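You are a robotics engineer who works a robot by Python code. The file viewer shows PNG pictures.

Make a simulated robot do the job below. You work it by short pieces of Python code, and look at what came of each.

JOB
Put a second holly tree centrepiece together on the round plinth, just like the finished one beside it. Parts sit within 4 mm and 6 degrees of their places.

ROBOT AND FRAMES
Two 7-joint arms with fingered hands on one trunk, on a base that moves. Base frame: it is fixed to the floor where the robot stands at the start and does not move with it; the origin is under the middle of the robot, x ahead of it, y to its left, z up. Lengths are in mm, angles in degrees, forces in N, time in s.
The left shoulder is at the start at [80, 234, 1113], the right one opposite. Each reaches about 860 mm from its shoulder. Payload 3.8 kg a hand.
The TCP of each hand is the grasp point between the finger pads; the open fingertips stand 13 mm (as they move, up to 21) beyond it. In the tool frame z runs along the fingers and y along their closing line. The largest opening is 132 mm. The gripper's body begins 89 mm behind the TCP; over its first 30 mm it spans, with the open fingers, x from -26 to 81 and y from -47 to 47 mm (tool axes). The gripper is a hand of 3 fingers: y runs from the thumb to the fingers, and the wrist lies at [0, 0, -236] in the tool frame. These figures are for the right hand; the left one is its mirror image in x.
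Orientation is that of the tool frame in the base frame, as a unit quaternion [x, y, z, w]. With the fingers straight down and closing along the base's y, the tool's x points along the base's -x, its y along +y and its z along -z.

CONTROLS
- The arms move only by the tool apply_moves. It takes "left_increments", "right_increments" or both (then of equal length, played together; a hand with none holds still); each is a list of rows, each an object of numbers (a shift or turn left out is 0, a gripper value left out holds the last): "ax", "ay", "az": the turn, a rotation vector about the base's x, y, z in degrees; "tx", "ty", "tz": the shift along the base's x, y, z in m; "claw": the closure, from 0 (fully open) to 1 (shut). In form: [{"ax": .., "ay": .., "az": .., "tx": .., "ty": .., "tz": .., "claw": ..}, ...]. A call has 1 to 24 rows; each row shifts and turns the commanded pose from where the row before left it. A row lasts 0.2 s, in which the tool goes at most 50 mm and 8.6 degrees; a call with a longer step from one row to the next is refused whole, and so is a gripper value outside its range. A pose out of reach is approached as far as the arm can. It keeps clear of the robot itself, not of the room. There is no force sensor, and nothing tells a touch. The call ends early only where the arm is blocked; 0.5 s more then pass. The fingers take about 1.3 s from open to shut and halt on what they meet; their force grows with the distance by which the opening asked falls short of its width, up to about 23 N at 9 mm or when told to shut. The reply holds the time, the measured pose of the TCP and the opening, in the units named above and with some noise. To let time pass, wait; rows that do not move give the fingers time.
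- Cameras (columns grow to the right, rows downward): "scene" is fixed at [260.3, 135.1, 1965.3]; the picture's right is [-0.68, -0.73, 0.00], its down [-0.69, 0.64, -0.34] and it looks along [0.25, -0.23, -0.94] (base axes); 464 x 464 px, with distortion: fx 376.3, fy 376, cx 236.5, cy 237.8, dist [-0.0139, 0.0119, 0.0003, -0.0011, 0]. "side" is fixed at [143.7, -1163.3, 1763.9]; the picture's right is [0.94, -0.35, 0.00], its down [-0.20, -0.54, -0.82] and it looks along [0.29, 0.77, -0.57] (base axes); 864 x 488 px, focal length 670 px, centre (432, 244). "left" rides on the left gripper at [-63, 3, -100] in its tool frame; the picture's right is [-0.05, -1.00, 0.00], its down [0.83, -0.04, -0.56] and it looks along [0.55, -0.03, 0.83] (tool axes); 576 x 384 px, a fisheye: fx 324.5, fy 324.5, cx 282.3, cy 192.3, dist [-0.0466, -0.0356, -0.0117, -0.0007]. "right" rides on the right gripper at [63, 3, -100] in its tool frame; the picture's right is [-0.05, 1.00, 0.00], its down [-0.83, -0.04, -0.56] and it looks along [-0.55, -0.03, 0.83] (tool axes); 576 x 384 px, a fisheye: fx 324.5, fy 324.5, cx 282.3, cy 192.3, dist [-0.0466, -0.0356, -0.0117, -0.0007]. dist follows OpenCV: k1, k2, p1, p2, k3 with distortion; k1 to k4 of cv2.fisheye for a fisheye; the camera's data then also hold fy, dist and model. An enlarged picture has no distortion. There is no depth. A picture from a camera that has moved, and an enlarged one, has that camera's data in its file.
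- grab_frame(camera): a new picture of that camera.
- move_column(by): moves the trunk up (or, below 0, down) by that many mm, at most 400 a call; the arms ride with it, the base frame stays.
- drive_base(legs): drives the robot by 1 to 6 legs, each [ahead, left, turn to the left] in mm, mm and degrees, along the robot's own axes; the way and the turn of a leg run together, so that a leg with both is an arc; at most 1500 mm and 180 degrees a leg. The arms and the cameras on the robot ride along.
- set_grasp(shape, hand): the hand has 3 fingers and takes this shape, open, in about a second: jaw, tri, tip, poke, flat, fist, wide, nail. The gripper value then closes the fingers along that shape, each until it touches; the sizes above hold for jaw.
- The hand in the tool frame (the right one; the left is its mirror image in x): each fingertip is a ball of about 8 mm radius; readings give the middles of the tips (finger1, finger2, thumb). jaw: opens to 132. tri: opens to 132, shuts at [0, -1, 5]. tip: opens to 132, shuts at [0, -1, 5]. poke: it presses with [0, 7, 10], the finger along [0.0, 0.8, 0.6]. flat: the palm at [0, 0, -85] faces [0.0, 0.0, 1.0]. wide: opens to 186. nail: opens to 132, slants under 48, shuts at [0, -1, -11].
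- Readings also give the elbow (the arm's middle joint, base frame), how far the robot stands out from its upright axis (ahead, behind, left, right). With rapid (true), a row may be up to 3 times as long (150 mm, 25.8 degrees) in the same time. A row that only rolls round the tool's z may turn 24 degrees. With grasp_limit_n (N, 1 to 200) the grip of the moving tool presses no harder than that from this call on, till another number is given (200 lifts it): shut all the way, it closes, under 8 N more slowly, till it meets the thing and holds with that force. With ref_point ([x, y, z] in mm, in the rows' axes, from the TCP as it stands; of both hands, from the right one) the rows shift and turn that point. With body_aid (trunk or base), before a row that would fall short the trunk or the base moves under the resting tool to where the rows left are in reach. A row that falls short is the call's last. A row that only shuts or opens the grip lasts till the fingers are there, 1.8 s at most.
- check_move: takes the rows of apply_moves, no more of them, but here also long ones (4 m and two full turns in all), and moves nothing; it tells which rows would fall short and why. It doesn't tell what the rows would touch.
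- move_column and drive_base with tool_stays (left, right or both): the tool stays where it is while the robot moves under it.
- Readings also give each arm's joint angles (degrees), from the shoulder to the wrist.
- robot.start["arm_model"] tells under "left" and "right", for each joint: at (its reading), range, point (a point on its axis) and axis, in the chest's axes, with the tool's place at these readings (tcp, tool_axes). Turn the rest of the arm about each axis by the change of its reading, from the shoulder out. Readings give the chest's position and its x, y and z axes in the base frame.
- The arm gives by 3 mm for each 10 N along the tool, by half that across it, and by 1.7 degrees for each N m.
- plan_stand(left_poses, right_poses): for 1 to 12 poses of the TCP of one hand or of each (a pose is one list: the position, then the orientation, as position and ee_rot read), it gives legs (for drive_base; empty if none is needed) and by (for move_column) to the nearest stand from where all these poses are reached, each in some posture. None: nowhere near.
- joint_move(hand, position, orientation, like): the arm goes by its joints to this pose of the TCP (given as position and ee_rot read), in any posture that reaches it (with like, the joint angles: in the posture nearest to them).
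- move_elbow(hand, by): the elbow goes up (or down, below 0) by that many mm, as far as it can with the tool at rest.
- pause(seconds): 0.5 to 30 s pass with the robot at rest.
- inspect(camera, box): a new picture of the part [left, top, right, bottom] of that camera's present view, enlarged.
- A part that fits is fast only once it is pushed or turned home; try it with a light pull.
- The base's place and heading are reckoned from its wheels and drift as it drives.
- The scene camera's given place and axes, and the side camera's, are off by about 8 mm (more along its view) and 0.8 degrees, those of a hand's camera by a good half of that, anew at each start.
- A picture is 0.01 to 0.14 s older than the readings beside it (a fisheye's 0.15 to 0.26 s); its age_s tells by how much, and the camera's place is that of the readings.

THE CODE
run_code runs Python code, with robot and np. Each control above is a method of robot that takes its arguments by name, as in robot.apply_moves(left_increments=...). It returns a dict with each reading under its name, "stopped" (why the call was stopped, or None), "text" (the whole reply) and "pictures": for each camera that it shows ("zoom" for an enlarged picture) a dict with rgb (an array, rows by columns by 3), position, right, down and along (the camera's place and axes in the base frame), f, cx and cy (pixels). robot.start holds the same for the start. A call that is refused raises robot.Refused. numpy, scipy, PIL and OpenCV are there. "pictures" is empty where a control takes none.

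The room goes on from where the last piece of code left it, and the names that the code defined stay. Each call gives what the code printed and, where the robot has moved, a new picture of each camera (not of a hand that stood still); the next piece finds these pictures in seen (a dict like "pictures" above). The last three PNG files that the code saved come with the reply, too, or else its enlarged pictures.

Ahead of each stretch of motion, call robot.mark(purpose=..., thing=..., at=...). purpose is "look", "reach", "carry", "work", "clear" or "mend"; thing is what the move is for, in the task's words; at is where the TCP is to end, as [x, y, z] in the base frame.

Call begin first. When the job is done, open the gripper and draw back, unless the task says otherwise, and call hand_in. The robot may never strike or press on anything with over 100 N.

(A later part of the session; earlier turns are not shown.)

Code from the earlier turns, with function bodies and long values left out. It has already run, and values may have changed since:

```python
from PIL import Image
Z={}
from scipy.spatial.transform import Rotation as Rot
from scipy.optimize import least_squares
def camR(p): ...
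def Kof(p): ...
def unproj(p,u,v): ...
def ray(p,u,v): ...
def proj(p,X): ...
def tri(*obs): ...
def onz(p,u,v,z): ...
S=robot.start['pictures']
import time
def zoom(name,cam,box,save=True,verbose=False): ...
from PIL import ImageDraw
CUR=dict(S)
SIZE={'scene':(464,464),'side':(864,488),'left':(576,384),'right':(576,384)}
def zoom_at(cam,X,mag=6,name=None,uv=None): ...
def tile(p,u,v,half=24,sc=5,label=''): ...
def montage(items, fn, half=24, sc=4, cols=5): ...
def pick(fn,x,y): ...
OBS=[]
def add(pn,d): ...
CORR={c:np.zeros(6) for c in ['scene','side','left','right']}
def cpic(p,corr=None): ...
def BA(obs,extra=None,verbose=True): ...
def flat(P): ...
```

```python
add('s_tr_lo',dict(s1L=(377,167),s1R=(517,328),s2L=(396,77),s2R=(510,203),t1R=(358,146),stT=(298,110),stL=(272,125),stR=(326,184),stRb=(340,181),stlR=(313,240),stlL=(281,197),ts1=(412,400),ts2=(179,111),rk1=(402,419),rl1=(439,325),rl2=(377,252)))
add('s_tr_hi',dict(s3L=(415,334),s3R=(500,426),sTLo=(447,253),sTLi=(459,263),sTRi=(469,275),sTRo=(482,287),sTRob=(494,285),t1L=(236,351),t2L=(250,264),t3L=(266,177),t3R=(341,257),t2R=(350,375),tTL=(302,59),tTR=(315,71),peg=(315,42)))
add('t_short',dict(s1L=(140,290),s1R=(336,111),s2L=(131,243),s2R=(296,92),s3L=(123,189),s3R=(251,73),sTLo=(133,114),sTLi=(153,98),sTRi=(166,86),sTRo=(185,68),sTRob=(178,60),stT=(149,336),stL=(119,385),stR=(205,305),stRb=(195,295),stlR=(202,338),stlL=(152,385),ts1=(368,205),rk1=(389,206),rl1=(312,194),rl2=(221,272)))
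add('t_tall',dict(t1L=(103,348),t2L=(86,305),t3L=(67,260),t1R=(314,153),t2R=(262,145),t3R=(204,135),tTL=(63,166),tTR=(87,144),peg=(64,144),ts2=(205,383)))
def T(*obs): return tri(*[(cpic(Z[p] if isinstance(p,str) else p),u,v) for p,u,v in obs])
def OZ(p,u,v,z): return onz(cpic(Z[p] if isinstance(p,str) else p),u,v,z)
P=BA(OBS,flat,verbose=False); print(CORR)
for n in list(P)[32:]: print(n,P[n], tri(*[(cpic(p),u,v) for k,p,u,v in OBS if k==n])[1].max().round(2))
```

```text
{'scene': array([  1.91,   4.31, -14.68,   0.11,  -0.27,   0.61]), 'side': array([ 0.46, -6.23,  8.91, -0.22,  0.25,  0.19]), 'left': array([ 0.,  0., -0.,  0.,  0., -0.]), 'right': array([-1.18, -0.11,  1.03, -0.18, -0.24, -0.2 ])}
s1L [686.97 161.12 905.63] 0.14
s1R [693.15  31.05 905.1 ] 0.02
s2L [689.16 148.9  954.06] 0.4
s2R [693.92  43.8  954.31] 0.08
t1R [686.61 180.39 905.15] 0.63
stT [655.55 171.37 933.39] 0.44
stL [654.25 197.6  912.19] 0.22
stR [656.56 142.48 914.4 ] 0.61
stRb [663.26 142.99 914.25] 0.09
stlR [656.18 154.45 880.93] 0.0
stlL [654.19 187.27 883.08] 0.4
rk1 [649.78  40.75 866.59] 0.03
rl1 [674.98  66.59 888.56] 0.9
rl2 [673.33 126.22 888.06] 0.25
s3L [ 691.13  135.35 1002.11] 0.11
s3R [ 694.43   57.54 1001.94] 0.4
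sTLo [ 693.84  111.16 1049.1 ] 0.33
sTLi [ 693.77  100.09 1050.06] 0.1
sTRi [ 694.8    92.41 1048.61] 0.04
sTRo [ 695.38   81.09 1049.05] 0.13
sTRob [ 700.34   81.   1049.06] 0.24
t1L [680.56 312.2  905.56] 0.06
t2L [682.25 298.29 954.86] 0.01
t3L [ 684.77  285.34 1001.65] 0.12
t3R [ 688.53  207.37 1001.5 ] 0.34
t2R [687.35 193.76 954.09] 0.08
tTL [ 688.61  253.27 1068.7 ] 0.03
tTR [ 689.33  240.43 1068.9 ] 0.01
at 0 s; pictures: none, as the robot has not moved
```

```python
ZT=860.6
print('back-left',OZ('s_tr_hi',367,319,ZT),'front-left',OZ('s_wreath',75,140,ZT),'back-right',OZ('t_model',305,41,ZT), OZ(S['side'],690,428,ZT))
print('front edge',OZ('s_plinth',62,0,ZT),OZ('s_plinth',315,487,ZT),OZ('r_cand',0,135,ZT))
print('stick',OZ('s_wreath6',600,333,ZT+8),OZ('s_wreath6',287,408,ZT+8),OZ('s_wreath6',607,361,ZT))
print('stick under ring',OZ('s_wreath6',452,179,ZT+8),OZ('s_wreath6',364,197,ZT+8), OZ('t_wreath',186,204,ZT+8),OZ('t_wreath',172,207,ZT+8))
# model
print('model tall tier1 L',T(('s_mod_lo',263,126),('t_model',179,352),('r_model',399,164)))
print('model short tier1',T(('s_mod_lo',296,324),('t_model',297,312),('r_model',255,128)))
print('model tall R',T(('s_mod_lo',602,333),('s_mod_lo',602,333),('r_model',222,219)))
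m=np.array([P[k] for k in['m1','m2','m3','m4']]); print(m.mean(0), np.degrees(np.arctan2(*(m-m.mean(0))[:,1::-1].T)))
print('star top', T(('s_mod_top',454,46),('t_model',240,55)), T(('s_mod_top',367,63),('t_model',222,125)))
# walls : floor line / baseboard
print(OZ('s_tr_hi',371,325,0),OZ('s_tr_hi',371,297,100), OZ(S['scene'],200,437,0))
zoom('t_full_l','scene',[0,250,214,464]);zoom('s_low','side',[100,250,470,488]);
```

```text
back-left [776.66 396.27 860.6 ] front-left [350.2  378.86 860.6 ] back-right [ 819.48 -605.81  860.6 ] [ 815.71 -613.27  860.6 ]
front edge [351.21 268.69 860.6 ] [ 381.01 -344.71  860.6 ] [ 392.77 -619.66  860.6 ]
stick [551.41  94.13 868.6 ] [422.53  88.38 868.6 ] [551.29  85.8  860.6 ]
stick under ring [530.44 223.85 868.6 ] [492.19 223.37 868.6 ] [535.08 215.62 868.6 ] [540.16 223.97 868.6 ]
model tall tier1 L (array([ 671.98, -320.82,  904.14]), array([2.06, 0.53, 2.37]))
model short tier1 (array([ 637.88, -404.95,  903.98]), array([0.44, 0.78, 0.96]))
model tall R (array([ 721.63, -441.49,  904.37]), array([0.24, 0.24, 0.48]))
[ 697.67 -380.29  997.28] [  67.78  157.75 -112.04  -22.37]
star top (array([ 694.97, -384.63, 1137.54]), array([2.99, 2.99])) (array([ 682.69, -357.09, 1114.63]), array([0.69, 0.69]))
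[1374.86 1860.65    0.  ] [1324.16 1737.03  100.  ] [179.   466.82   0.  ]
at 0 s; pictures: t_full_l.png, s_low.png
```

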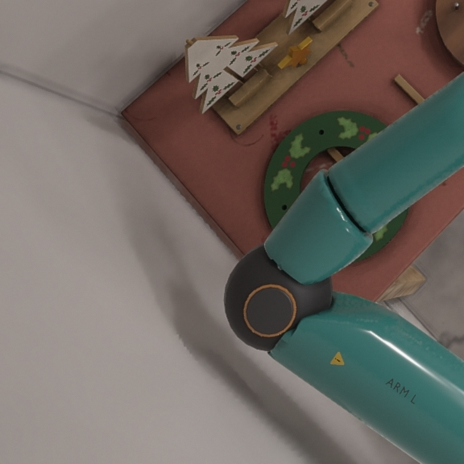

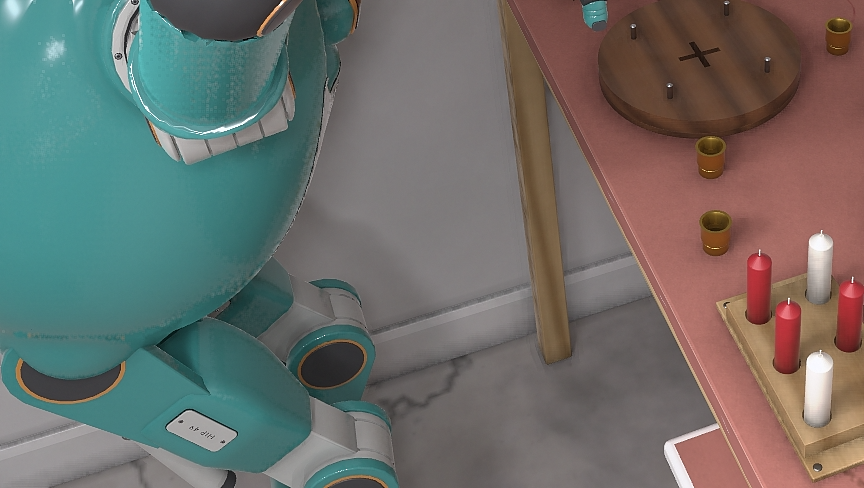

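```python
print('left wall floor',OZ('s_low',370,386,0),OZ('s_low',650,298,0), 'leg',OZ('s_low',557,360,0))
# corner vertical line
def planehit(p,u,v,n,d):
    o,r=ray(cpic(Z[p] if isinstance(p,str) else p),u,v); n=np.array(n,float); return o+r*(d-n@o)/(n@r)
o1,d1=ray(cpic(Z['s_tr_hi']),372,150); o2,d2=ray(cpic(Z['t_full_l']),50,88)
t=np.linalg.solve(np.array([d1[:2],-d2[:2]]).T,(o2-o1)[:2]); print('corner',o1+d1*t[0],o2+d2*t[1])
print(S['right']['position'])
AM=robot.start['arm_model']
def rotm(ax,deg): return Rot.from_rotvec(np.array(ax)/np.linalg.norm(ax)*np.radians(deg)).as_matrix()
def fk(hand,q,cp,cax):
    m=AM[hand]; R=np.eye(3); t=np.zeros(3); pts=[]
    for i in range(7):
        p=np.array(m['point'][i]); pts.append(R@p+t)
        Ri=rotm(m['axis'][i],q[i]-m['at'][i]); t=R@(p-Ri@p)+t; R=R@Ri
    C=np.array(cax).T; cp=np.array(cp)
    tcp=C@(R@np.array(m['tcp'])+t)+cp; Rt=C@R@np.array(m['tool_axes']).T
    return tcp,Rt,np.array([C@p+cp for p in pts])
st=robot.start
for h in['left','right']:
    tcp,Rt,pts=fk(h,st[h+'_joint angles'],st['chest position'],st['chest axes']); print(tcp,Rot.from_matrix(Rt).as_quat()); print(pts)
```

```text
left wall floor [109.56 365.14  -0.  ] [578.39 382.39   0.  ] leg [398.41 310.68  -0.  ]
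corner [781.77 405.55 942.53] [ 781.77  405.55 1027.75]
[ 275.1 -276.8 1264.9]
[370.31  14.56 986.81] [-0.  1. -0.  0.]
[[  50.6   174.2  1092.22]
 [  78.47  234.   1112.27]
 [ 167.23  265.73 1134.08]
 [ 382.7   311.91 1190.9 ]
 [ 397.92  214.71 1207.05]
 [ 370.31   14.81 1223.22]
 [ 370.28   14.75 1168.14]]
[ 336.21 -280.97 1163.97] [-0.  1. -0.  0.]
[[  50.6  -173.6  1092.22]
 [  60.41 -241.9  1090.41]
 [  65.95 -309.84 1159.06]
 [ 102.73 -454.9  1330.61]
 [ 183.23 -410.05 1368.77]
 [ 335.77 -280.9  1400.27]
 [ 335.92 -280.91 1345.25]]
at 0 s; pictures: none, as the robot has not moved
```

```python
print('cart corner',T((S['side'],400,466),(S['scene'],322,242),(S['right'],246,59)))
for uv in [(405,316),(436,234),(420,236),(560,225),(480,345)]: print(uv,OZ(S['left'],*uv,0),OZ(S['left'],*uv,300))
zoom('l_floor','left',[370,170,576,384]); zoom('t_floor','scene',[230,150,464,400]); zoom('r_floor','right',[0,0,330,160]);
```

```text
cart corner (array([ 375.25, -373.85,  677.36]), array([ 6.8 , 17.45, 21.82]))
(405, 316) [-1203.06  -856.54     0.  ] [-751.22 -615.32  300.  ]
(436, 234) [-498.53 -790.33    0.  ] [-241.14 -567.38  300.  ]
(420, 236) [-510.72 -700.63    0.  ] [-249.96 -502.43  300.  ]
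(560, 225) [ -466.18 -1987.57     0.  ] [ -217.72 -1434.19   300.  ]
(480, 345) [-1957.1  -2012.76     0.  ] [-1297.15 -1452.43   300.  ]
at 0 s; pictures: l_floor.png, t_floor.png, r_floor.png
```

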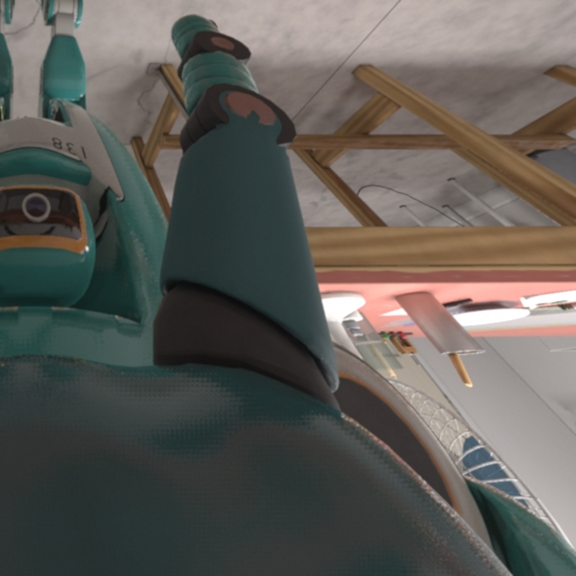

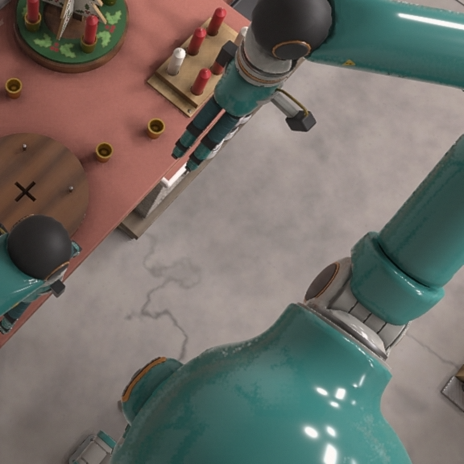

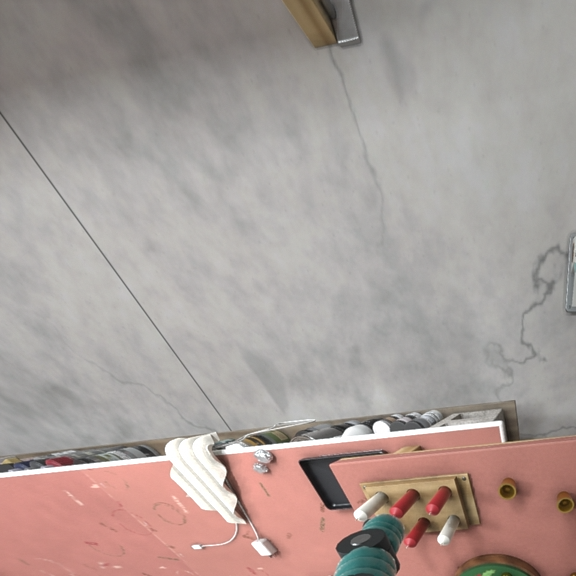

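```python
r=robot.check_move(left_increments=[dict(tx=0.11,ty=0.15,tz=-0.05)])
print(r)
def Rtool(zdir,ydir):
    z=np.array(zdir,float);z/=np.linalg.norm(z);y=np.array(ydir,float);y-=z*(y@z);y/=np.linalg.norm(y)
    return np.array([np.cross(y,z),y,z]).T
def Rz(a): return rotm([0,0,1],a)
def Rdown(yaw): # yaw of the closing line (thumb->fingers) from +x
    return Rtool([0,0,-1],[np.cos(np.radians(yaw)),np.sin(np.radians(yaw)),0])
def quat(R): return Rot.from_matrix(R).as_quat().tolist()
lp=[[480,170,885]+quat(Rdown(90)),[694,96,1030]+quat(Rdown(0)),[512,-90,1165]+quat(Rdown(90)),[659,170,910]+quat(Rdown(0))]
rp=[[663,-104,885]+quat(Rdown(-90)),[502,-542,945]+quat(Rdown(-90)),[562,-35,1020]+quat(Rdown(-90))]
print(robot.plan_stand(left_poses=lp,right_poses=rp))
zoom('t_grain','scene',[232,140,292,200]);
```

```text
{'stopped': None, 'text': 'every row is in reach\nleft fingertips at the last pose, as now bent (base frame): [[493.0, 238.0, 932.0], [469.0, 238.0, 932.0], [482.0, 89.0, 933.0]]', 'every row is in reach': '', 'left fingertips at the last pose, as now bent (base frame)': [[493.0, 238.0, 932.0], [469.0, 238.0, 932.0], [482.0, 89.0, 933.0]], 'pictures': {}}
{'stopped': None, 'text': 'legs: [[225.0, 0.0, 0.0], [0.0, 0.0, 15.0]]\nby: 0.0', 'legs': [[225.0, 0.0, 0.0], [0.0, 0.0, 15.0]], 'by': 0.0, 'pictures': {}}
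at 0 s; pictures: scene, side, t_grain.png
```

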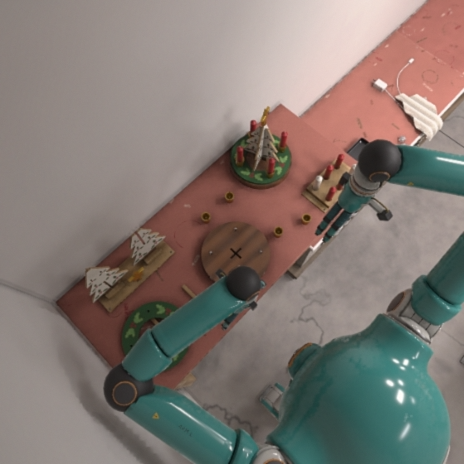

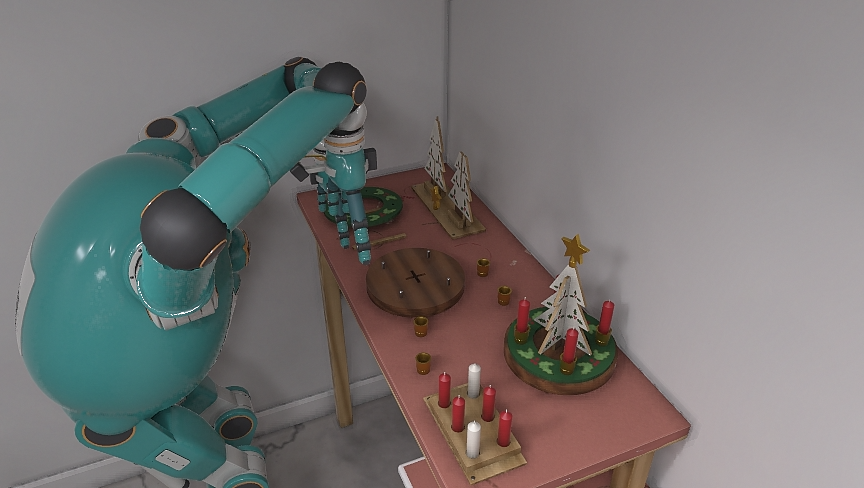

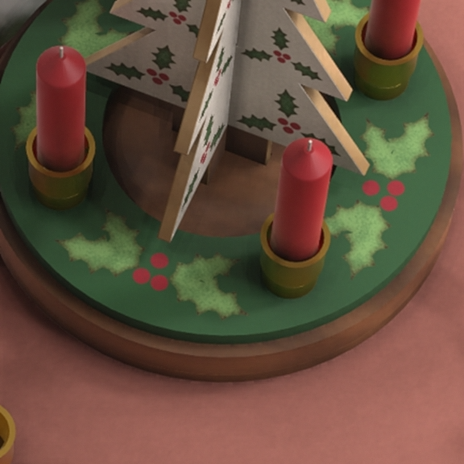

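```python
def _rm(a,t):
    K=np.array([[0,-a[2],a[1]],[a[2],0,-a[0]],[-a[1],a[0],0]]); return np.eye(3)+np.sin(t)*K+(1-np.cos(t))*K@K
ARM={h:dict(p=np.array(AM[h]['point']),a=np.array([np.array(a)/np.linalg.norm(a) for a in AM[h]['axis']]),at=np.array(AM[h]['at']),rng=np.array(AM[h]['range']),tcp=np.array(AM[h]['tcp']),Rt=np.array(AM[h]['tool_axes']).T) for h in['left','right']}
def fkJ(h,q,ch):
    m=ARM[h]; cp,C=ch; R=C.copy(); t=cp.copy(); pts=[];ax=[]
    for i in range(7):
        p=m['p'][i]; pts.append(R@p+t); ax.append(R@m['a'][i])
        Ri=_rm(m['a'][i],np.radians(q[i]-m['at'][i])); t=R@(p-Ri@p)+t; R=R@Ri
    tcp=R@m['tcp']+t; pts=np.array(pts); ax=np.array(ax)
    J=np.vstack([np.cross(ax,tcp-pts).T/200,ax.T])
    return tcp,R@m['Rt'],pts,J
def ik(h,pos,R,q0,ch,it=60):
    q=np.array(q0,float)
    for k in range(it):
        tcp,Rt,pts,J=fkJ(h,q,ch); e=np.r_[(np.array(pos)-tcp)/200,Rot.from_matrix(R@Rt.T).as_rotvec()]
        if np.abs(e).max()<1e-3: return q,pts,J
        dq=J.T@np.linalg.solve(J@J.T+1e-4*np.eye(6),e); m=np.abs(dq).max()
        q+=np.degrees(dq*min(1,0.3/m))
    return None
def margin(h,q): r=ARM[h]['rng']; return np.minimum(q-r[:,0],r[:,1]-q)
def sweep(h,pos,R,ch,q0=None):
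    seeds=[q0] if q0 is not None else []
    seeds+=[[90,60,-50,90,-70,70,0],[60,90,-20,80,-60,70,0],[70,30,-30,80,-30,30,0]] if h=='left' else [[90,60,50,90,70,70,0],[28,136,28,107,-37,99,130],[60,90,20,80,-60,70,0]]
    for s in seeds:
        r=ik(h,pos,R,s,ch)
        if r is not None and r[0][3]>0: break
    else: return []
    out=[]; r0=r
    for sg in(1,-1):
        r=r0; nprev=None
        for k in range(32):
            q,pts,J=r; out.append((q.copy(),pts))
            n=np.linalg.svd(J)[2][-1]
            n=n*sg if nprev is None else n*np.sign(n@nprev); nprev=n
            r=ik(h,pos,R,q+n*12,ch)
            if r is None: break
    res=[]
    for q,pts in out:
        for fs in(0,1):
            for fw in(0,1):
                qq=q.copy()
                if fw: qq[4]+=180; qq[5]*=-1; qq[6]+=180
                if fs: continue
                qq=(qq+180)%360-180
                if margin(h,qq).min()>0: res.append((qq,pts))
    return res
CH0=(np.array(st['chest position']),np.array(st['chest axes']).T)
def chest_at(x,y,hd,dz=0): 
    return (Rz(hd)@(CH0[0]-[-4.9,0.6,0])+[x,y,dz],Rz(hd)@CH0[1])
def wallgap(pts): return min((388+0.042*(p[0]-380))-p[1]-58 for p in pts[3:6])
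def ztilt(az,tilt): a,t=np.radians([az,tilt]); return np.array([np.cos(a)*np.sin(t),np.sin(a)*np.sin(t),-np.cos(t)])
def dirv(a): return np.array([np.cos(np.radians(a)),np.sin(np.radians(a)),0])
def report(h,name,pos,R,ch):
    s=sweep(h,pos,R,ch)
    s=[(q,p) for q,p in s if p[3][2]>960]
    if not s: print('  ',h,name,'NONE'); return
    ok=[(q,p) for q,p in s if wallgap(p)>15] or s
    q,p=max(ok,key=lambda x:margin(h,x[0]).min())
    ez=[p[3][2] for q,p in s]
    print('  ',h,name,'margin %.0f'%margin(h,q).min(),'q',q.round(0),'elbow',p[3].round(0),'ez %.0f-%.0f'%(min(ez),max(ez)),'worst wall %.0f'%min(wallgap(p) for q,p in s))
jobs=[('left','ring',[480,170,882],Rdown(90)),('left','ringput',[460,-145,900],Rdown(69)),
('left','shortV',[694,96,1025],Rdown(0)),('left','shortV180',[694,96,1025],Rdown(180)),('left','shortVput',[512,-90,1165],Rdown(90)),
('left','tall+y52',[688,224,1018],Rtool(ztilt(92,52),dirv(182))),('left','tall+y52up',[688,224,1160],Rtool(ztilt(92,52),dirv(182))),
('left','tall+x',[490,-90,1200],Rtool(ztilt(2,52),dirv(92))),('left','tall-y hi',[512,-68,1200],Rtool(ztilt(-88,52),dirv(2))),('left','tall-y lo',[512,-68,1018],Rtool(ztilt(-88,52),dirv(2))),
('left','star',[659,170,910],Rdown(0)),
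('right','cup1',[663,-104,885],Rdown(-90)),('right','R6',[502,-542,945],Rdown(-90)),('right','candB',[562,-35,1020],Rdown(-90)),
('right','tall+y52',[688,224,1018],Rtool(ztilt(92,52),dirv(2))),('right','tall put hi',[512,-112,1200],Rtool(ztilt(92,52),dirv(2))),('right','tall put lo',[512,-112,1018],Rtool(ztilt(92,52),dirv(2)))]
t0=time.time()
for stand in[(120,-200,0),(130,-170,15)]:
    print(stand); ch=chest_at(*stand)
    for j in jobs: report(*j,ch)
print(time.time()-t0)
```

```text
(120, -200, 0)
   left ring margin 16 q [ 17. 127.  -7. 128. -68.  57. -54.] elbow [ 258.  300. 1271.] ez 1189-1336 worst wall -20
   left ringput margin 14 q [ 156.   46. -122.  130.  -65.   46.  -19.] elbow [ 440.   79. 1333.] ez 1040-1378 worst wall 184
   left shortV margin 28 q [ 142.   71. -114.   79.  120.  -86.   29.] elbow [ 421.  217. 1268.] ez 1142-1315 worst wall 94
   left shortV180 margin 27 q [ 139.   71. -109.   79.  -62.   88.   30.] elbow [ 422.  221. 1260.] ez 1140-1320 worst wall 94
   left shortVput margin 13 q [152.  65. -84. 102. -49. 102. -17.] elbow [ 406.  178. 1322.] ez 1266-1356 worst wall 153
   left tall+y52 margin 17 q [ 91.  -3.  44.  85. -90. -98. 131.] elbow [484. -62. 976.] ez 964-1298 worst wall 123
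   left tall+y52up margin 21 q [117.  -2.  61.  75.  70.  92. -54.] elbow [ 503.  -90. 1115.] ez 1069-1344 worst wall 159
   left tall+x margin 6 q [150.  66. -58. 138. -82. 108.  16.] elbow [ 401.  185. 1323.] ez 1306-1351 worst wall 131
   left tall-y hi margin 32 q [  90.   82.  -16.  112.  -45.   81. -109.] elbow [ 380.  303. 1147.] ez 1058-1262 worst wall 12
   left tall-y lo margin 17 q [  52.   69.   -0.  127.  -64.   76. -117.] elbow [ 344.  313. 1004.] ez 973-1249 worst wall -14
   left star margin 37 q [ 122.   84. -103.   91.  107.  -78.   28.] elbow [ 388.  284. 1201.] ez 1040-1276 worst wall 31
   right cup1 margin 40 q [ 130.   18. -102.   60.  -62.   75.  -27.] elbow [ 508. -352. 1186.] ez 1015-1247 worst wall 446
   right R6 margin 18 q [ 56.  99. -18. 126. 104. -95. 139.] elbow [ 286. -746. 1148.] ez 1056-1368 worst wall 580
   right candB margin 26 q [144.  16. -90.  65. -57.  86. -13.] elbow [ 470. -319. 1261.] ez 1138-1331 worst wall 373
   right tall+y52 NONE
   right tall put hi margin 37 q [111.  44. -31. 107. -74.  78. -87.] elbow [ 513. -522. 1147.] ez 1059-1368 worst wall 634
   right tall put lo margin 22 q [ 80.  33. -27. 122.  83. -81.  87.] elbow [ 484. -519.  965.] ez 965-1377 worst wall 634
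(130, -170, 15)
   left ring margin 5 q [ 154.   72. -142.  123.  -70.   52.  -48.] elbow [ 284.  310. 1295.] ez 1003-1295 worst wall -55
   left ringput margin 29 q [125.  31. -82. 115. -80.  80. -16.] elbow [ 457.  150. 1183.] ez 1044-1361 worst wall 180
   left shortV margin 29 q [ 140.   43. -111.   61.  127.  -86.   23.] elbow [ 411.  193. 1267.] ez 1142-1310 worst wall 114
   left shortV180 margin 29 q [ 141.   43. -112.   61.  -51.   85.   23.] elbow [ 411.  191. 1269.] ez 1149-1311 worst wall 113
   left shortVput margin 14 q [156.  44. -86.  88. -47.  97. -26.] elbow [ 362.  163. 1346.] ez 1285-1381 worst wall 162
   left tall+y52 margin 17 q [ 143.   32. -130.   67.  -83.   94.   35.] elbow [ 431.  138. 1263.] ez 993-1282 worst wall 142
   left tall+y52up margin 14 q [152.  -9. 130.  54.  19.  79. -21.] elbow [ 416.  -54. 1249.] ez 1109-1323 worst wall 179
   left tall+x margin 15 q [153.  50. -62. 129. -90.  99.  12.] elbow [ 348.  199. 1342.] ez 1296-1380 worst wall 126
   left tall-y hi margin 38 q [ 110.   61.  -37.  104.  -49.   77. -113.] elbow [ 365.  313. 1167.] ez 1061-1339 worst wall 3
   left tall-y lo margin 26 q [  73.   43.  -18.  118.  -77.   86. -113.] elbow [357. 287. 967.] ez 967-1344 worst wall -24
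   left star margin 38 q [ 125.   57. -102.   78.  111.  -77.   27.] elbow [ 386.  280. 1202.] ez 1037-1278 worst wall 34
   right cup1 margin 41 q [124.  49. -98.  91. -74.  74. -10.] elbow [ 584. -383. 1195.] ez 1019-1308 worst wall 446
   right R6 margin 14 q [-46.  83.  79. 130. 103. -95. 130.] elbow [ 258. -712. 1147.] ez 1070-1357 worst wall 586
   right candB margin 29 q [138.  42. -87.  93. -63.  86.   4.] elbow [ 556. -334. 1262.] ez 1131-1380 worst wall 373
   right tall+y52 margin 43 q [ 126.   20.  -90.   46.  -41.   42. -129.] elbow [ 553. -225. 1170.] ez 1044-1234 worst wall 305
   right tall put hi margin 22 q [ 98.  58. -10. 122. 108. -87. 106.] elbow [ 578. -480. 1116.] ez 1068-1302 worst wall 634
   right tall put lo margin 5 q [ 65.  59. -13. 139.  91. -73.  96.] elbow [ 528. -541.  989.] ez 989-1264 worst wall 417
1.1351690292358398
at 0 s; pictures: none, as the robot has not moved
```

```python
print('left knee front',T(('s_low',366,325),(S['left'],236,141),(S['scene'],273,385)))
print('head front',T(('s_low',360,10),(S['scene'],296,350)))
print('counter corner',T(('s_candles',171,418),('r_floor',505,421),('t_floor',160,180)))
print('shelf corner',T(('r_floor',515,401),('t_floor',138,240)))
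print('foot back', OZ('r_floor',360,42,0),OZ('t_floor',443,390,0), 'toe',OZ('r_floor',567,235,0),OZ('r_floor',567,312,0))
def stand_eval(stand,jobs):
    print(stand); ch=chest_at(*stand)
    for j in jobs: report(*j,ch)
jobs=[('left','ring',[519,174,882],Rdown(113)),('left','ring2',[463,173,882],Rdown(68)),('left','ringput',[515,-165,900],Rdown(92)),
('left','shortV180',[694,96,1025],Rdown(182)),('left','shortV180up',[680,96,1100],Rdown(182)),('left','shortVput',[512,-90,1165],Rdown(92)),
('left','tall+y52',[688,224,1018],Rtool(ztilt(92,52),dirv(182))),('left','tall+y52up',[688,224,1100],Rtool(ztilt(92,52),dirv(182))),
('left','tall+x',[680,50,1150],Rtool(ztilt(2,52),dirv(92))),('left','tall-y hi',[512,-68,1200],Rtool(ztilt(-88,52),dirv(2))),('left','tall-y lo',[512,-68,1018],Rtool(ztilt(-88,52),dirv(2))),
('left','star',[659,170,910],Rdown(182)),('left','starput',[512,-90,1130],Rdown(182)),
('right','cup1',[663,-104,885],Rdown(180)),('right','cup4',[443,-329,885],Rdown(180)),('right','R6',[502,-542,945],Rdown(180)),('right','R2up',[444,-488,1020],Rdown(180)),('right','candB',[562,-35,1020],Rdown(180))]
for s in[(100,-250,5),(90,-230,8)]: stand_eval(s,jobs)
```

```text
left knee front (array([133.01,  87.65, 438.79]), array([ 5.54, 16.01, 14.05]))
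head front (array([192.8 ,  -5.97, 967.33]), array([2.5, 2.5]))
counter corner (array([ 386.23, -354.31,  635.78]), array([ 7.27,  7.42, 14.43]))
shelf corner (array([ 378.1 , -354.36,  212.88]), array([3.82, 3.82]))
foot back [-456.52 -702.37    0.  ] [-461.28 -708.21   -0.  ] toe [ -86.48 -148.55    0.  ] [ 111.29 -143.57    0.  ]
(100, -250, 5)
   left ring margin 33 q [ 92.  98. -71. 111. -81.  80. -37.] elbow [ 251.  297. 1165.] ez 1011-1297 worst wall 20
   left ring2 margin 23 q [ 58. 105. -38. 121. -80.  79. -79.] elbow [ 200.  306. 1171.] ez 1031-1211 worst wall 7
   left ringput margin 30 q [ 136.   50. -105.  114.  -71.   65.   -9.] elbow [ 434.   98. 1253.] ez 1020-1364 worst wall 205
   left shortV180 margin 27 q [ 137.   62. -112.   62.  -58.   88.   19.] elbow [ 401.  157. 1254.] ez 1145-1302 worst wall 155
   left shortV180up margin 20 q [ 147.   60. -120.   57.  -51.   95.   15.] elbow [ 387.  139. 1294.] ez 1211-1326 worst wall 167
   left shortVput margin 14 q [156.  65. -94.  97. -49.  99. -29.] elbow [ 344.  148. 1333.] ez 1280-1365 worst wall 176
   left tall+y52 margin 22 q [ 97.  -0.  48.  72. -88. -93. 136.] elbow [ 464.  -72. 1007.] ez 980-1279 worst wall 163
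   left tall+y52up margin 23 q [142.   0. 122.  67.  23.  63. -25.] elbow [ 444. -125. 1227.] ez 1041-1308 worst wall 179
   left tall+x margin 29 q [ 104.   83.  -45.  115. -111.   82.  -35.] elbow [ 327.  261. 1176.] ez 1046-1314 worst wall 65
   left tall-y hi margin 38 q [ 113.   90.  -52.  102.  -31.   77. -132.] elbow [ 291.  272. 1204.] ez 1068-1289 worst wall 54
   left tall-y lo margin 28 q [  57.   63.   -2.  116.  -65.   86. -125.] elbow [310. 258. 986.] ez 986-1317 worst wall 28
   left star margin 37 q [ 125.   74. -110.   75.  -66.   76.   17.] elbow [ 370.  220. 1206.] ez 1036-1261 worst wall 89
   left starput margin 17 q [153.  66. -94. 102. -51.  95.  63.] elbow [ 350.  157. 1321.] ez 1244-1355 worst wall 166
   right cup1 margin 37 q [ 129.   14. -103.   48.  -60.   78.   60.] elbow [ 495. -347. 1170.] ez 1022-1215 worst wall 446
   right cup4 margin 7 q [ 87.  52. -50. 137. -91. 106. 105.] elbow [ 491. -612. 1038.] ez 1005-1243 worst wall 662
   right R6 margin 14 q [155.  -7. 127. 130.  70.  71. -76.] elbow [ 406. -273. 1269.] ez 1072-1352 worst wall 584
   right R2up margin 8 q [ 83.  92. -22. 136. -60. 107.  78.] elbow [ 359. -757. 1157.] ez 1133-1284 worst wall 539
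   right candB margin 25 q [ 145.   10.  -96.   51.  127.  -88. -108.] elbow [ 448. -311. 1251.] ez 1144-1296 worst wall 373
(90, -230, 8)
   left ring margin 36 q [ 126.   89. -110.  108.  -76.   71.  -36.] elbow [ 262.  297. 1208.] ez 1008-1278 worst wall 8
   left ring2 margin 18 q [ 142.   96. -129.  120.  -78.   68.  -78.] elbow [ 217.  306. 1225.] ez 1004-1289 worst wall -9
   left ringput margin 37 q [132.  43. -98. 107. -72.  70. -10.] elbow [ 427.  105. 1230.] ez 1023-1359 worst wall 208
   left shortV180 margin 26 q [ 137.   52. -113.   54.  -55.   89.   17.] elbow [ 400.  148. 1252.] ez 1147-1291 worst wall 163
   left shortV180up margin 20 q [ 146.   50. -122.   48.  -47.   95.   12.] elbow [ 386.  128. 1291.] ez 1218-1308 worst wall 177
   left shortVput margin 14 q [ 151.   57.  -87.   90.  129. -101.  152.] elbow [ 347.  148. 1325.] ez 1267-1375 worst wall 179
   left tall+y52 margin 19 q [ 99.  -2.  45.  63. -88. -96. 142.] elbow [ 446.  -47. 1021.] ez 999-1268 worst wall 172
   left tall+y52up margin 21 q [140.  -2. 120.  58.  25.  70. -23.] elbow [ 429.  -96. 1214.] ez 1060-1296 worst wall 190
   left tall+x margin 33 q [ 114.   76.  -57.  111. -112.   79.  -33.] elbow [ 322.  267. 1195.] ez 1044-1331 worst wall 60
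   left tall-y hi margin 39 q [ 118.   82.  -57.   99.  -33.   76. -131.] elbow [ 293.  280. 1211.] ez 1071-1318 worst wall 46
   left tall-y lo margin 31 q [  66.   62.  -14.  113.  -65.   82. -125.] elbow [ 307.  275. 1004.] ez 977-1291 worst wall 18
   left star margin 36 q [ 121.   66. -103.   70.  -68.   79.   18.] elbow [ 369.  227. 1193.] ez 1037-1259 worst wall 88
   left starput margin 18 q [148.  58. -87.  96. -54.  97.  64.] elbow [ 353.  158. 1311.] ez 1249-1365 worst wall 169
   right cup1 margin 39 q [ 128.   23. -103.   57.  -62.   76.   63.] elbow [ 506. -352. 1180.] ez 1020-1237 worst wall 446
   right cup4 margin 5 q [ 81.  59. -44. 139. -90. 107. 103.] elbow [ 478. -613. 1034.] ez 1001-1175 worst wall 662
   right R6 margin 15 q [151.  -0. 122. 129.  70.  71. -80.] elbow [ 424. -267. 1270.] ez 1070-1373 worst wall 580
   right R2up margin 10 q [ 61. 104.  -5. 134. -59. 102.  68.] elbow [ 314. -747. 1182.] ez 1119-1300 worst wall 528
   right candB margin 26 q [ 140.   19.  -90.   61.  120.  -89. -103.] elbow [ 471. -320. 1247.] ez 1153-1319 worst wall 373
at 0 s; pictures: none, as the robot has not moved
```

```python
def show(r,keys=None):
    for k in r:
        if k in('text','pictures'): continue
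        if keys is None or any(s in k for s in keys): print(k,r[k])
LAST={}
def upd(r):
    LAST.update({k:v for k,v in r.items() if k not in('text','pictures')})
    for c,p in r.get('pictures',{}).items():
        if c in SIZE: p['cam']=c; CUR[c]=p
    return r
robot.mark(purpose='reach',thing='holly wreath ring',at=[519,174,882])
r=upd(robot.drive_base(legs=[[97,-254,4]])); print(r['text'])
```

```text
clock: 2.9
left_position: [471.3, -201.6, 986.6]
left_ee_rot: [-0.033, 0.999, 0.001, 0.0]
left_grip_width: 132.1
left_shape: jaw
left_fingertips: [[-11.6, 73.7, 5.4], [11.2, 74.3, 4.7], [0.2, -74.6, 3.1]]
left_joint angles: [121.3, 46.1, -67.5, 115.5, -73.2, 94.6, 7.9]
left_elbow: [464.5, 93.8, 1189.4]
right_position: [456.2, -499.9, 1164.6]
right_ee_rot: [-0.034, 0.999, -0.001, 0.0]
right_grip_width: 131.8
right_shape: jaw
right_fingertips: [[12.4, 73.9, 4.4], [-12.0, 74.5, 4.7], [0.5, -76.0, 3.7]]
right_joint angles: [28.3, 136.8, 28.0, 107.1, -36.9, 98.9, 130.2]
right_elbow: [237.2, -691.0, 1331.6]
trunk travel left (down, up): [-400.0, 82.0]
robot x, y, heading: [101.1, -243.4, 3.8]
stands out: [458.0, 280.0, 369.0, 535.0]
chest position: [134.9, -240.6, 1099.6]
chest axes: [[0.9129, 0.0616, -0.4034], [-0.0676, 0.9977, -0.0006], [0.4025, 0.0278, 0.915]]
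at 3 s; pictures: scene, right, left, side
```

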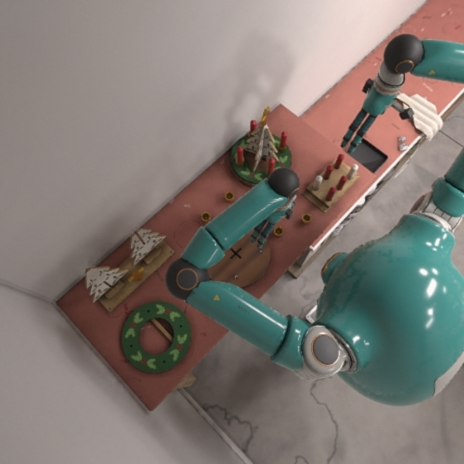

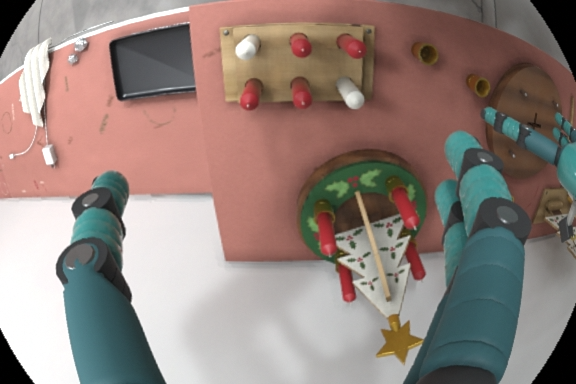

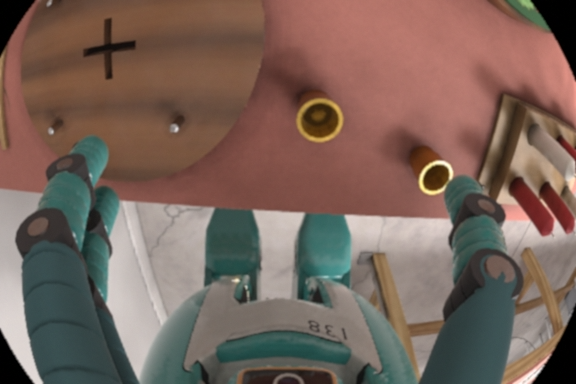

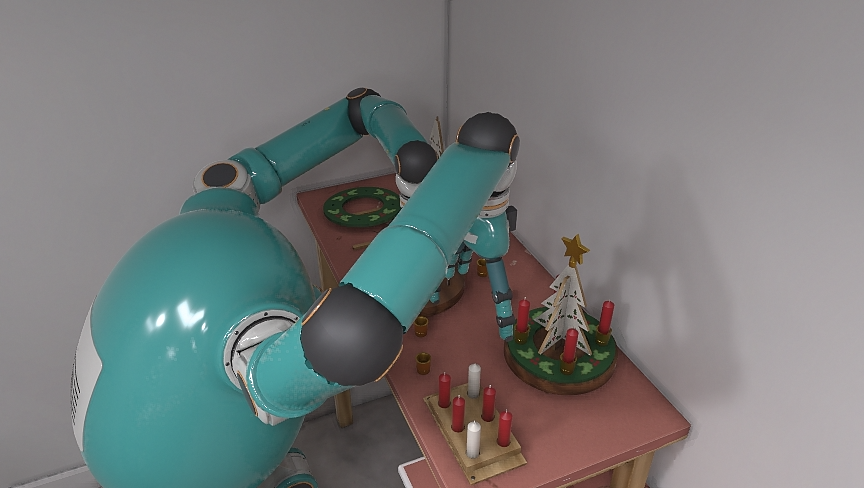

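```python
upd({'pictures':seen}); VIEW=[1]
zoom('t_ring','scene',[117,298,194,375],verbose=True); zoom('s_ring','side',[300,170,444,251]); zoom('l1_cross','left',[40,10,200,140],verbose=True);
```

```text
t_ring {'position': array([ 260.3,  135.1, 1965.3]), 'right': array([-0.68, -0.73,  0.  ]), 'down': array([-0.69,  0.64, -0.34]), 'along': array([ 0.25, -0.23, -0.94]), 'f': 2261.0, 'cx': 718.9, 'cy': -362.2, 'age_s': 0.107, 'rgb': (464, 464, 3), 'cam': 'scene'}
l1_cross {'position': array([ 533.3, -197.3, 1087. ]), 'right': array([ 0.12, -0.99,  0.  ]), 'down': array([-0.82, -0.1 ,  0.56]), 'along': array([-0.55, -0.07, -0.83]), 'f': 505.8, 'cx': 708.7, 'cy': 596.7, 'age_s': 0.208, 'rgb': (576, 576, 3), 'cam': 'left'}
at 3 s; pictures: t_ring.png, s_ring.png, l1_cross.png
```

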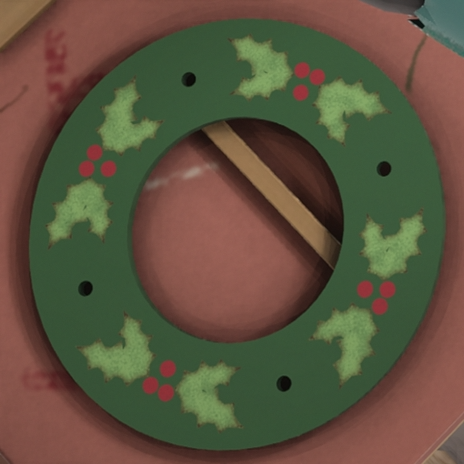

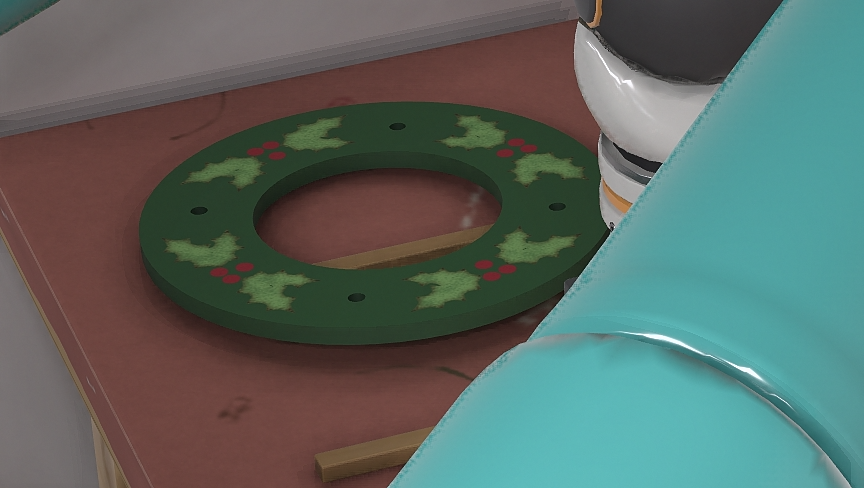

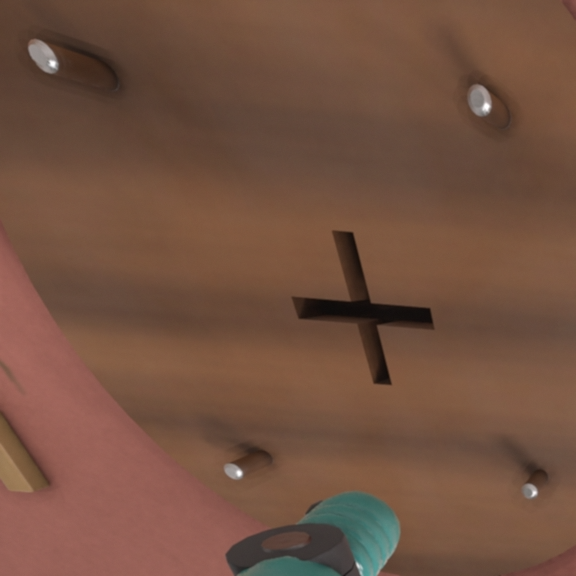

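```python
zoom('l1_cups','left',[290,80,460,200]); zoom('r1_cand','right',[215,0,385,130]); zoom('r1_model','right',[290,145,450,320]);
```

```text
at 3 s; pictures: l1_cups.png, r1_cand.png, r1_model.png
```

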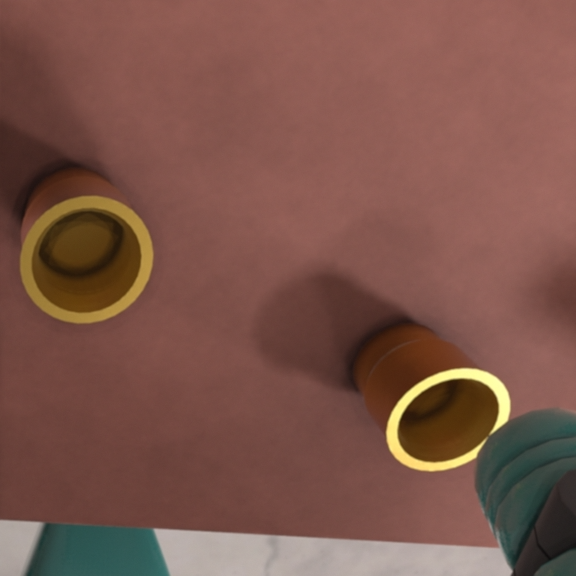

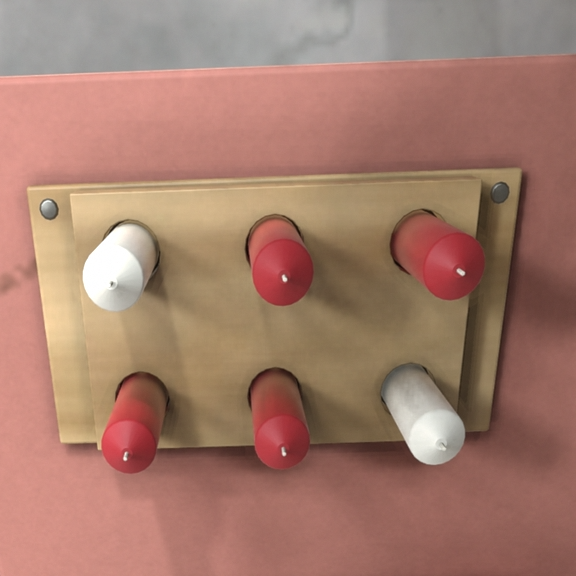

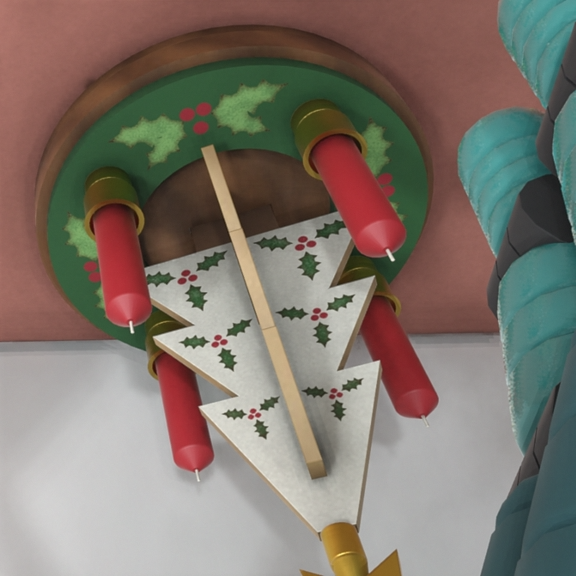

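```python
for n,p in Z.items(): p.setdefault('view',0)
for n in['l1_cross','l1_cups','r1_cand','r1_model','t_ring','s_ring']: Z[n]['view']=1
for k in S: S[k]['view']=0
for k in CUR: CUR[k]['view']=1
_zoom=zoom
def zoom(name,cam,box,save=True,verbose=False):
    p=_zoom(name,cam,box,save,verbose); p['view']=VIEW[0]; return p
def upd(r):
    LAST.update({k:v for k,v in r.items() if k not in('text','pictures')})
    if 'clock' in r: VIEW[0]+=1
    for c,p in r.get('pictures',{}).items():
        if c in SIZE: p['cam']=c; p['view']=VIEW[0]; CUR[c]=p
    return r
add('l1_cross',dict(pinB=(42,55),pinA=(479,100),pinD=(233,471),pinC=(530,491),xp_p=(332,230),xp_m=(353,233),xm_p=(374,383),xm_m=(392,385),yp_p=(291,296),yp_m=(299,319),ym_p=(430,308),ym_m=(435,330)))
add('l1_cups',dict(cup3=(87,258),cup4=(448,419)))
add('r1_cand',dict(W3=(111,285),R2=(285,280),R1=(463,273),R6=(125,460),R5=(284,455),W4=(445,448),cs1=(49,208),cs2=(500,192)))
add('r1_model',dict(m3=(131,332),m2=(392,261),m4=(198,481),m1=(428,427)))
OBS[:]=[o for o in OBS if not(o[0]=='R2' and o[1] is Z['r_cand'])]
add('t_ring',dict(h1=(189,79),h2=(85,288),h3=(284,383),h4=(384,169)))
add('s_ring',dict(h1=(557,207),h2=(397,126),h3=(199,210),h4=(357,297)))
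VC={}
def cpic(p):
    c=CORR[p['cam']]; q=dict(p); R=camR(p)
    R2=R@Rot.from_rotvec(np.radians(c[3:])).as_matrix(); pos=np.array(p['position'],float)+R@c[:3]
    w=VC.get((p['cam'],p.get('view')))
    if w is not None: pos=pos+w[:3]; R2=Rot.from_rotvec(np.radians(w[3:])).as_matrix()@R2
    q['position']=pos; q['right'],q['down'],q['along']=R2.T
    return q
from scipy.sparse import lil_matrix
def BA(obs,extra=None,verbose=True,quiet=1.5):
    names=[n for n in dict.fromkeys(o[0] for o in obs) if len({(o[1]['cam'],o[1]['view'] if o[1]['cam'] in('left','right') else 0) for o in obs if o[0]==n})>1]
    X0=np.array([tri(*[(cpic(p),u,v) for k,p,u,v in obs if k==n])[0] for n in names])
    cams=list(CORR); ob=[o for o in obs if o[0] in names]
    views=list(dict.fromkeys((p['cam'],p['view']) for k,p,u,v in ob if p['cam'] in('left','right')))
    I=np.array([names.index(o[0]) for o in ob]); Ci=np.array([cams.index(o[1]['cam']) for o in ob])
    Vi=np.array([views.index((o[1]['cam'],o[1]['view'])) if o[1]['cam'] in('left','right') else len(views) for o in ob])
    Rs=np.array([camR(o[1]) for o in ob]); Ps=np.array([o[1]['position'] for o in ob],float)
    D=np.array([unproj(o[1],o[2],o[3]) for o in ob]); D=D[:,:2]/D[:,2:]; F=np.array([o[1]['f'] for o in ob])
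    sig=np.array([[8,8,12,.8,.8,.8],[8,8,12,.8,.8,.8],[3,3,3,.45,.45,.45],[3,3,3,.45,.45,.45]])
    sv=np.array([[15,15,.7,.1,.1,1.5] if v==0 else [.6,.6,.6,.1,.1,.1] for c,v in views]); nv=len(views)
    def f(x):
        c=x[:24].reshape(4,6); w=np.vstack([x[24:24+6*nv].reshape(-1,6),np.zeros(6)]); X=x[24+6*nv:].reshape(-1,3)
        Rc=Rot.from_rotvec(np.radians(c[:,3:])).as_matrix()[Ci]; Rw=Rot.from_rotvec(np.radians(w[:,3:])).as_matrix()[Vi]
        pos=Ps+np.einsum('nij,nj->ni',Rs,c[Ci,:3])+w[Vi,:3]; R=Rw@Rs@Rc
        v=np.einsum('ni,nij->nj',X[I]-pos,R); r=(v[:,:2]/v[:,2:]-D)*F[:,None]
        return np.concatenate([r.ravel(),(c/sig).ravel(),(w[:-1]/sv).ravel(),extra(dict(zip(names,X))) if extra else []])
    x0=np.concatenate([CORR[k] for k in cams]+[VC.get(v,np.zeros(6)) for v in views]+[X0.ravel()])
    s=least_squares(f,x0,loss='soft_l1',f_scale=2.5,x_scale='jac')
    for i,k in enumerate(cams): CORR[k]=s.x[6*i:6*i+6]
    for i,k in enumerate(views): VC[k]=s.x[24+6*i:30+6*i]
    P=dict(zip(names,s.x[24+6*nv:].reshape(-1,3)))
    if verbose:
        for k in cams: print(k,CORR[k])
        for k in views: print(k,VC[k])
        r=np.linalg.norm(s.fun[:2*len(ob)].reshape(-1,2),axis=1)
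        print('rms',np.sqrt((r**2).mean()).round(2),[(o[0],o[1]['cam'],o[1]['view'],r[j].round(1)) for j,o in enumerate(ob) if r[j]>quiet])
    return P
def flat(P):
    r=[]
    for g,s in [(['cup1','cup2','cup3','cup4'],.2),(['pinA','pinB','pinC','pinD'],.15),(['R1','R2','W3','W4','R5','R6'],.3),(['m1','m2','m3','m4'],.4),(['ts1','ts2'],.3),(['cs1','cs2'],.3),(['xm_p','xm_m','xp_p','xp_m','yp_m','yp_p','ym_m','ym_p'],.15)]:
        z=np.array([P[n][2] for n in g if n in P]); r+=list((z-z.mean())/s)
    for a,b in[('pinA','pinB'),('pinB','pinD'),('pinD','pinC'),('pinC','pinA'),('h1','h2'),('h2','h3'),('h3','h4'),('h4','h1')]: r.append((np.linalg.norm(P[a]-P[b])-106.07)/.4)
    return r
P=BA(OBS,flat)
for n in['pinA','pinB','pinC','pinD','xm_p','xp_m','yp_m','ym_p','cup1','cup2','cup3','cup4','R1','R2','R5','R6','h1','h2','h3','h4','peg','s1L','s1R','sTLo','stT','rk1','m1']: print(n,P[n])
```

```text
scene [  5.14  10.39 -19.61   0.13  -0.4    0.41]
side [ -2.93 -10.77  10.65  -0.21   0.09   0.03]
left [ 0.62 -2.58  1.94  0.2   0.11  0.15]
right [-1.43  1.33 -1.13 -0.15 -0.23 -0.21]
('right', 0) [-5.46  3.71  0.47  0.04 -0.14  0.22]
('left', 1) [ 0.04 -0.02 -0.12 -0.01 -0.01 -0.  ]
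('right', 1) [ 0.03 -0.06 -0.27 -0.06  0.12  0.  ]
rms 0.66 [('yp_m', 'right', 0, np.float64(1.5)), ('cup4', 'scene', 0, np.float64(1.8)), ('rl1', 'side', 0, np.float64(1.7)), ('stR', 'scene', 0, np.float64(1.5)), ('rl1', 'scene', 0, np.float64(2.3)), ('t1R', 'scene', 0, np.float64(1.5))]
pinA [ 561.59 -136.06  905.05]
pinB [556.84 -30.19 905.05]
pinC [ 455.78 -141.15  905.05]
pinD [450.87 -35.06 905.07]
xm_p [483.77 -84.01 889.75]
xp_m [528.69 -88.15 889.76]
yp_m [502.11 -63.93 889.81]
ym_p [ 510.42 -108.23  889.78]
cup1 [657.45 -99.5  897.48]
cup2 [ 659.43 -201.57  897.49]
cup3 [ 467.53 -230.39  897.51]
cup4 [ 437.94 -324.76  897.51]
R1 [ 437.63 -429.8   962.08]
R2 [ 440.34 -484.73  962.14]
R5 [ 495.31 -482.18  962.12]
R6 [ 497.91 -536.9   962.19]
h1 [553.32 218.08 881.94]
h2 [511.82 315.46 875.39]
h3 [414.31 273.78 878.14]
h4 [455.8  176.49 884.91]
peg [ 683.55  250.87 1082.61]
s1L [679.68 165.81 910.05]
s1R [686.35  35.95 909.57]
sTLo [ 686.6   115.9  1053.33]
stT [648.25 175.91 937.74]
rk1 [643.04  45.47 871.1 ]
m1 [ 720.24 -305.34 1002.03]
at 3 s; pictures: none, as the robot has not moved
```

```python
def pose(h,r=None):
    r=r or LAST; return np.array(r[h+'_position'],float),Rot.from_quat(r[h+'_ee_rot']).as_matrix()
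def campose_tool(h):
    # nominal camera frame in the tool frame
    m=1 if h=='right' else -1
    al=np.array([-0.5543*m,-0.029,0.8318]); ri=np.array([-0.0522,0.9986*m,0]); ri-=al*(ri@al); ri/=np.linalg.norm(ri); al/=np.linalg.norm(al)
    return np.array([63.*m,3,-100]),np.array([ri,np.cross(al,ri),al]).T
def tool_from_pic(p,use_view=True):
    t,Rc=campose_tool(p['cam']); R=camR(p)@Rc.T; pos=np.array(p['position'],float)
    w=VC.get((p['cam'],p.get('view')))
    if w is not None and use_view: pos=pos+w[:3]; R=Rot.from_rotvec(np.radians(w[3:])).as_matrix()@R
    return pos-R@t,R
def sphere_outline(p,c,r,n=48):
    q=cpic(p); d=c-q['position']; L=np.linalg.norm(d); d/=L; a=np.cross(d,[0.3,0.2,1]); a/=np.linalg.norm(a); b=np.cross(d,a)
    t=np.linspace(0,2*np.pi,n); rr=r*np.sqrt(1-(r/L)**2)
    return c-d*r*r/L+rr*(np.outer(np.cos(t),a)+np.outer(np.sin(t),b))
def overlay(p,curves,fn=None,col=(255,255,0),sc=1,pts=()):
    im=Image.fromarray(p['rgb']); im=im.resize((im.width*sc,im.height*sc),Image.BICUBIC); d=ImageDraw.Draw(im); q=cpic(p)
    for c in curves:
        uv=proj(q,c)*sc
        if len(uv)==1: u,v=uv[0]; d.line([u-4,v,u+4,v],fill=col); d.line([u,v-4,u,v+4],fill=col)
        else: d.line([tuple(x) for x in uv],fill=col)
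    for u,v in pts: d.ellipse([u*sc-1,v*sc-1,u*sc+1,v*sc+1],fill=(0,255,255))
    if fn: im.save(fn+'.png')
    return im
def hcat(ims,fn):
    M=Image.new('RGB',(sum(i.width for i in ims),max(i.height for i in ims))); x=0
    for i in ims: M.paste(i,(x,0)); x+=i.width
    M.save(fn+'.png')
for h in['left','right']:
    tp,R=tool_from_pic(CUR[h]); print(h,tp,pose(h)[0], np.degrees(Rot.from_matrix(R@pose(h)[1].T).as_rotvec()))
    tips=[tp+R@np.array(t) for t in LAST[h+'_fingertips']]
    a=zoom_at(h,(tips[0]+tips[1])/2,mag=5); b=zoom_at(h,tips[2],mag=6)
    Z[h+'_f']=a; Z[h+'_t']=b
    hcat([overlay(p,[sphere_outline(p,t,8) for t in tips]) for p in(a,b)],h+'_tips')
```

```text
left [ 470.57 -204.83  986.98] [ 471.3 -201.6  986.6] [-0.23  0.07  0.15]
right [ 457.41 -500.03 1165.88] [ 456.2 -499.9 1164.6] [ 0.04  0.05 -0.11]
at 3 s; pictures: left_tips.png, right_tips.png
```

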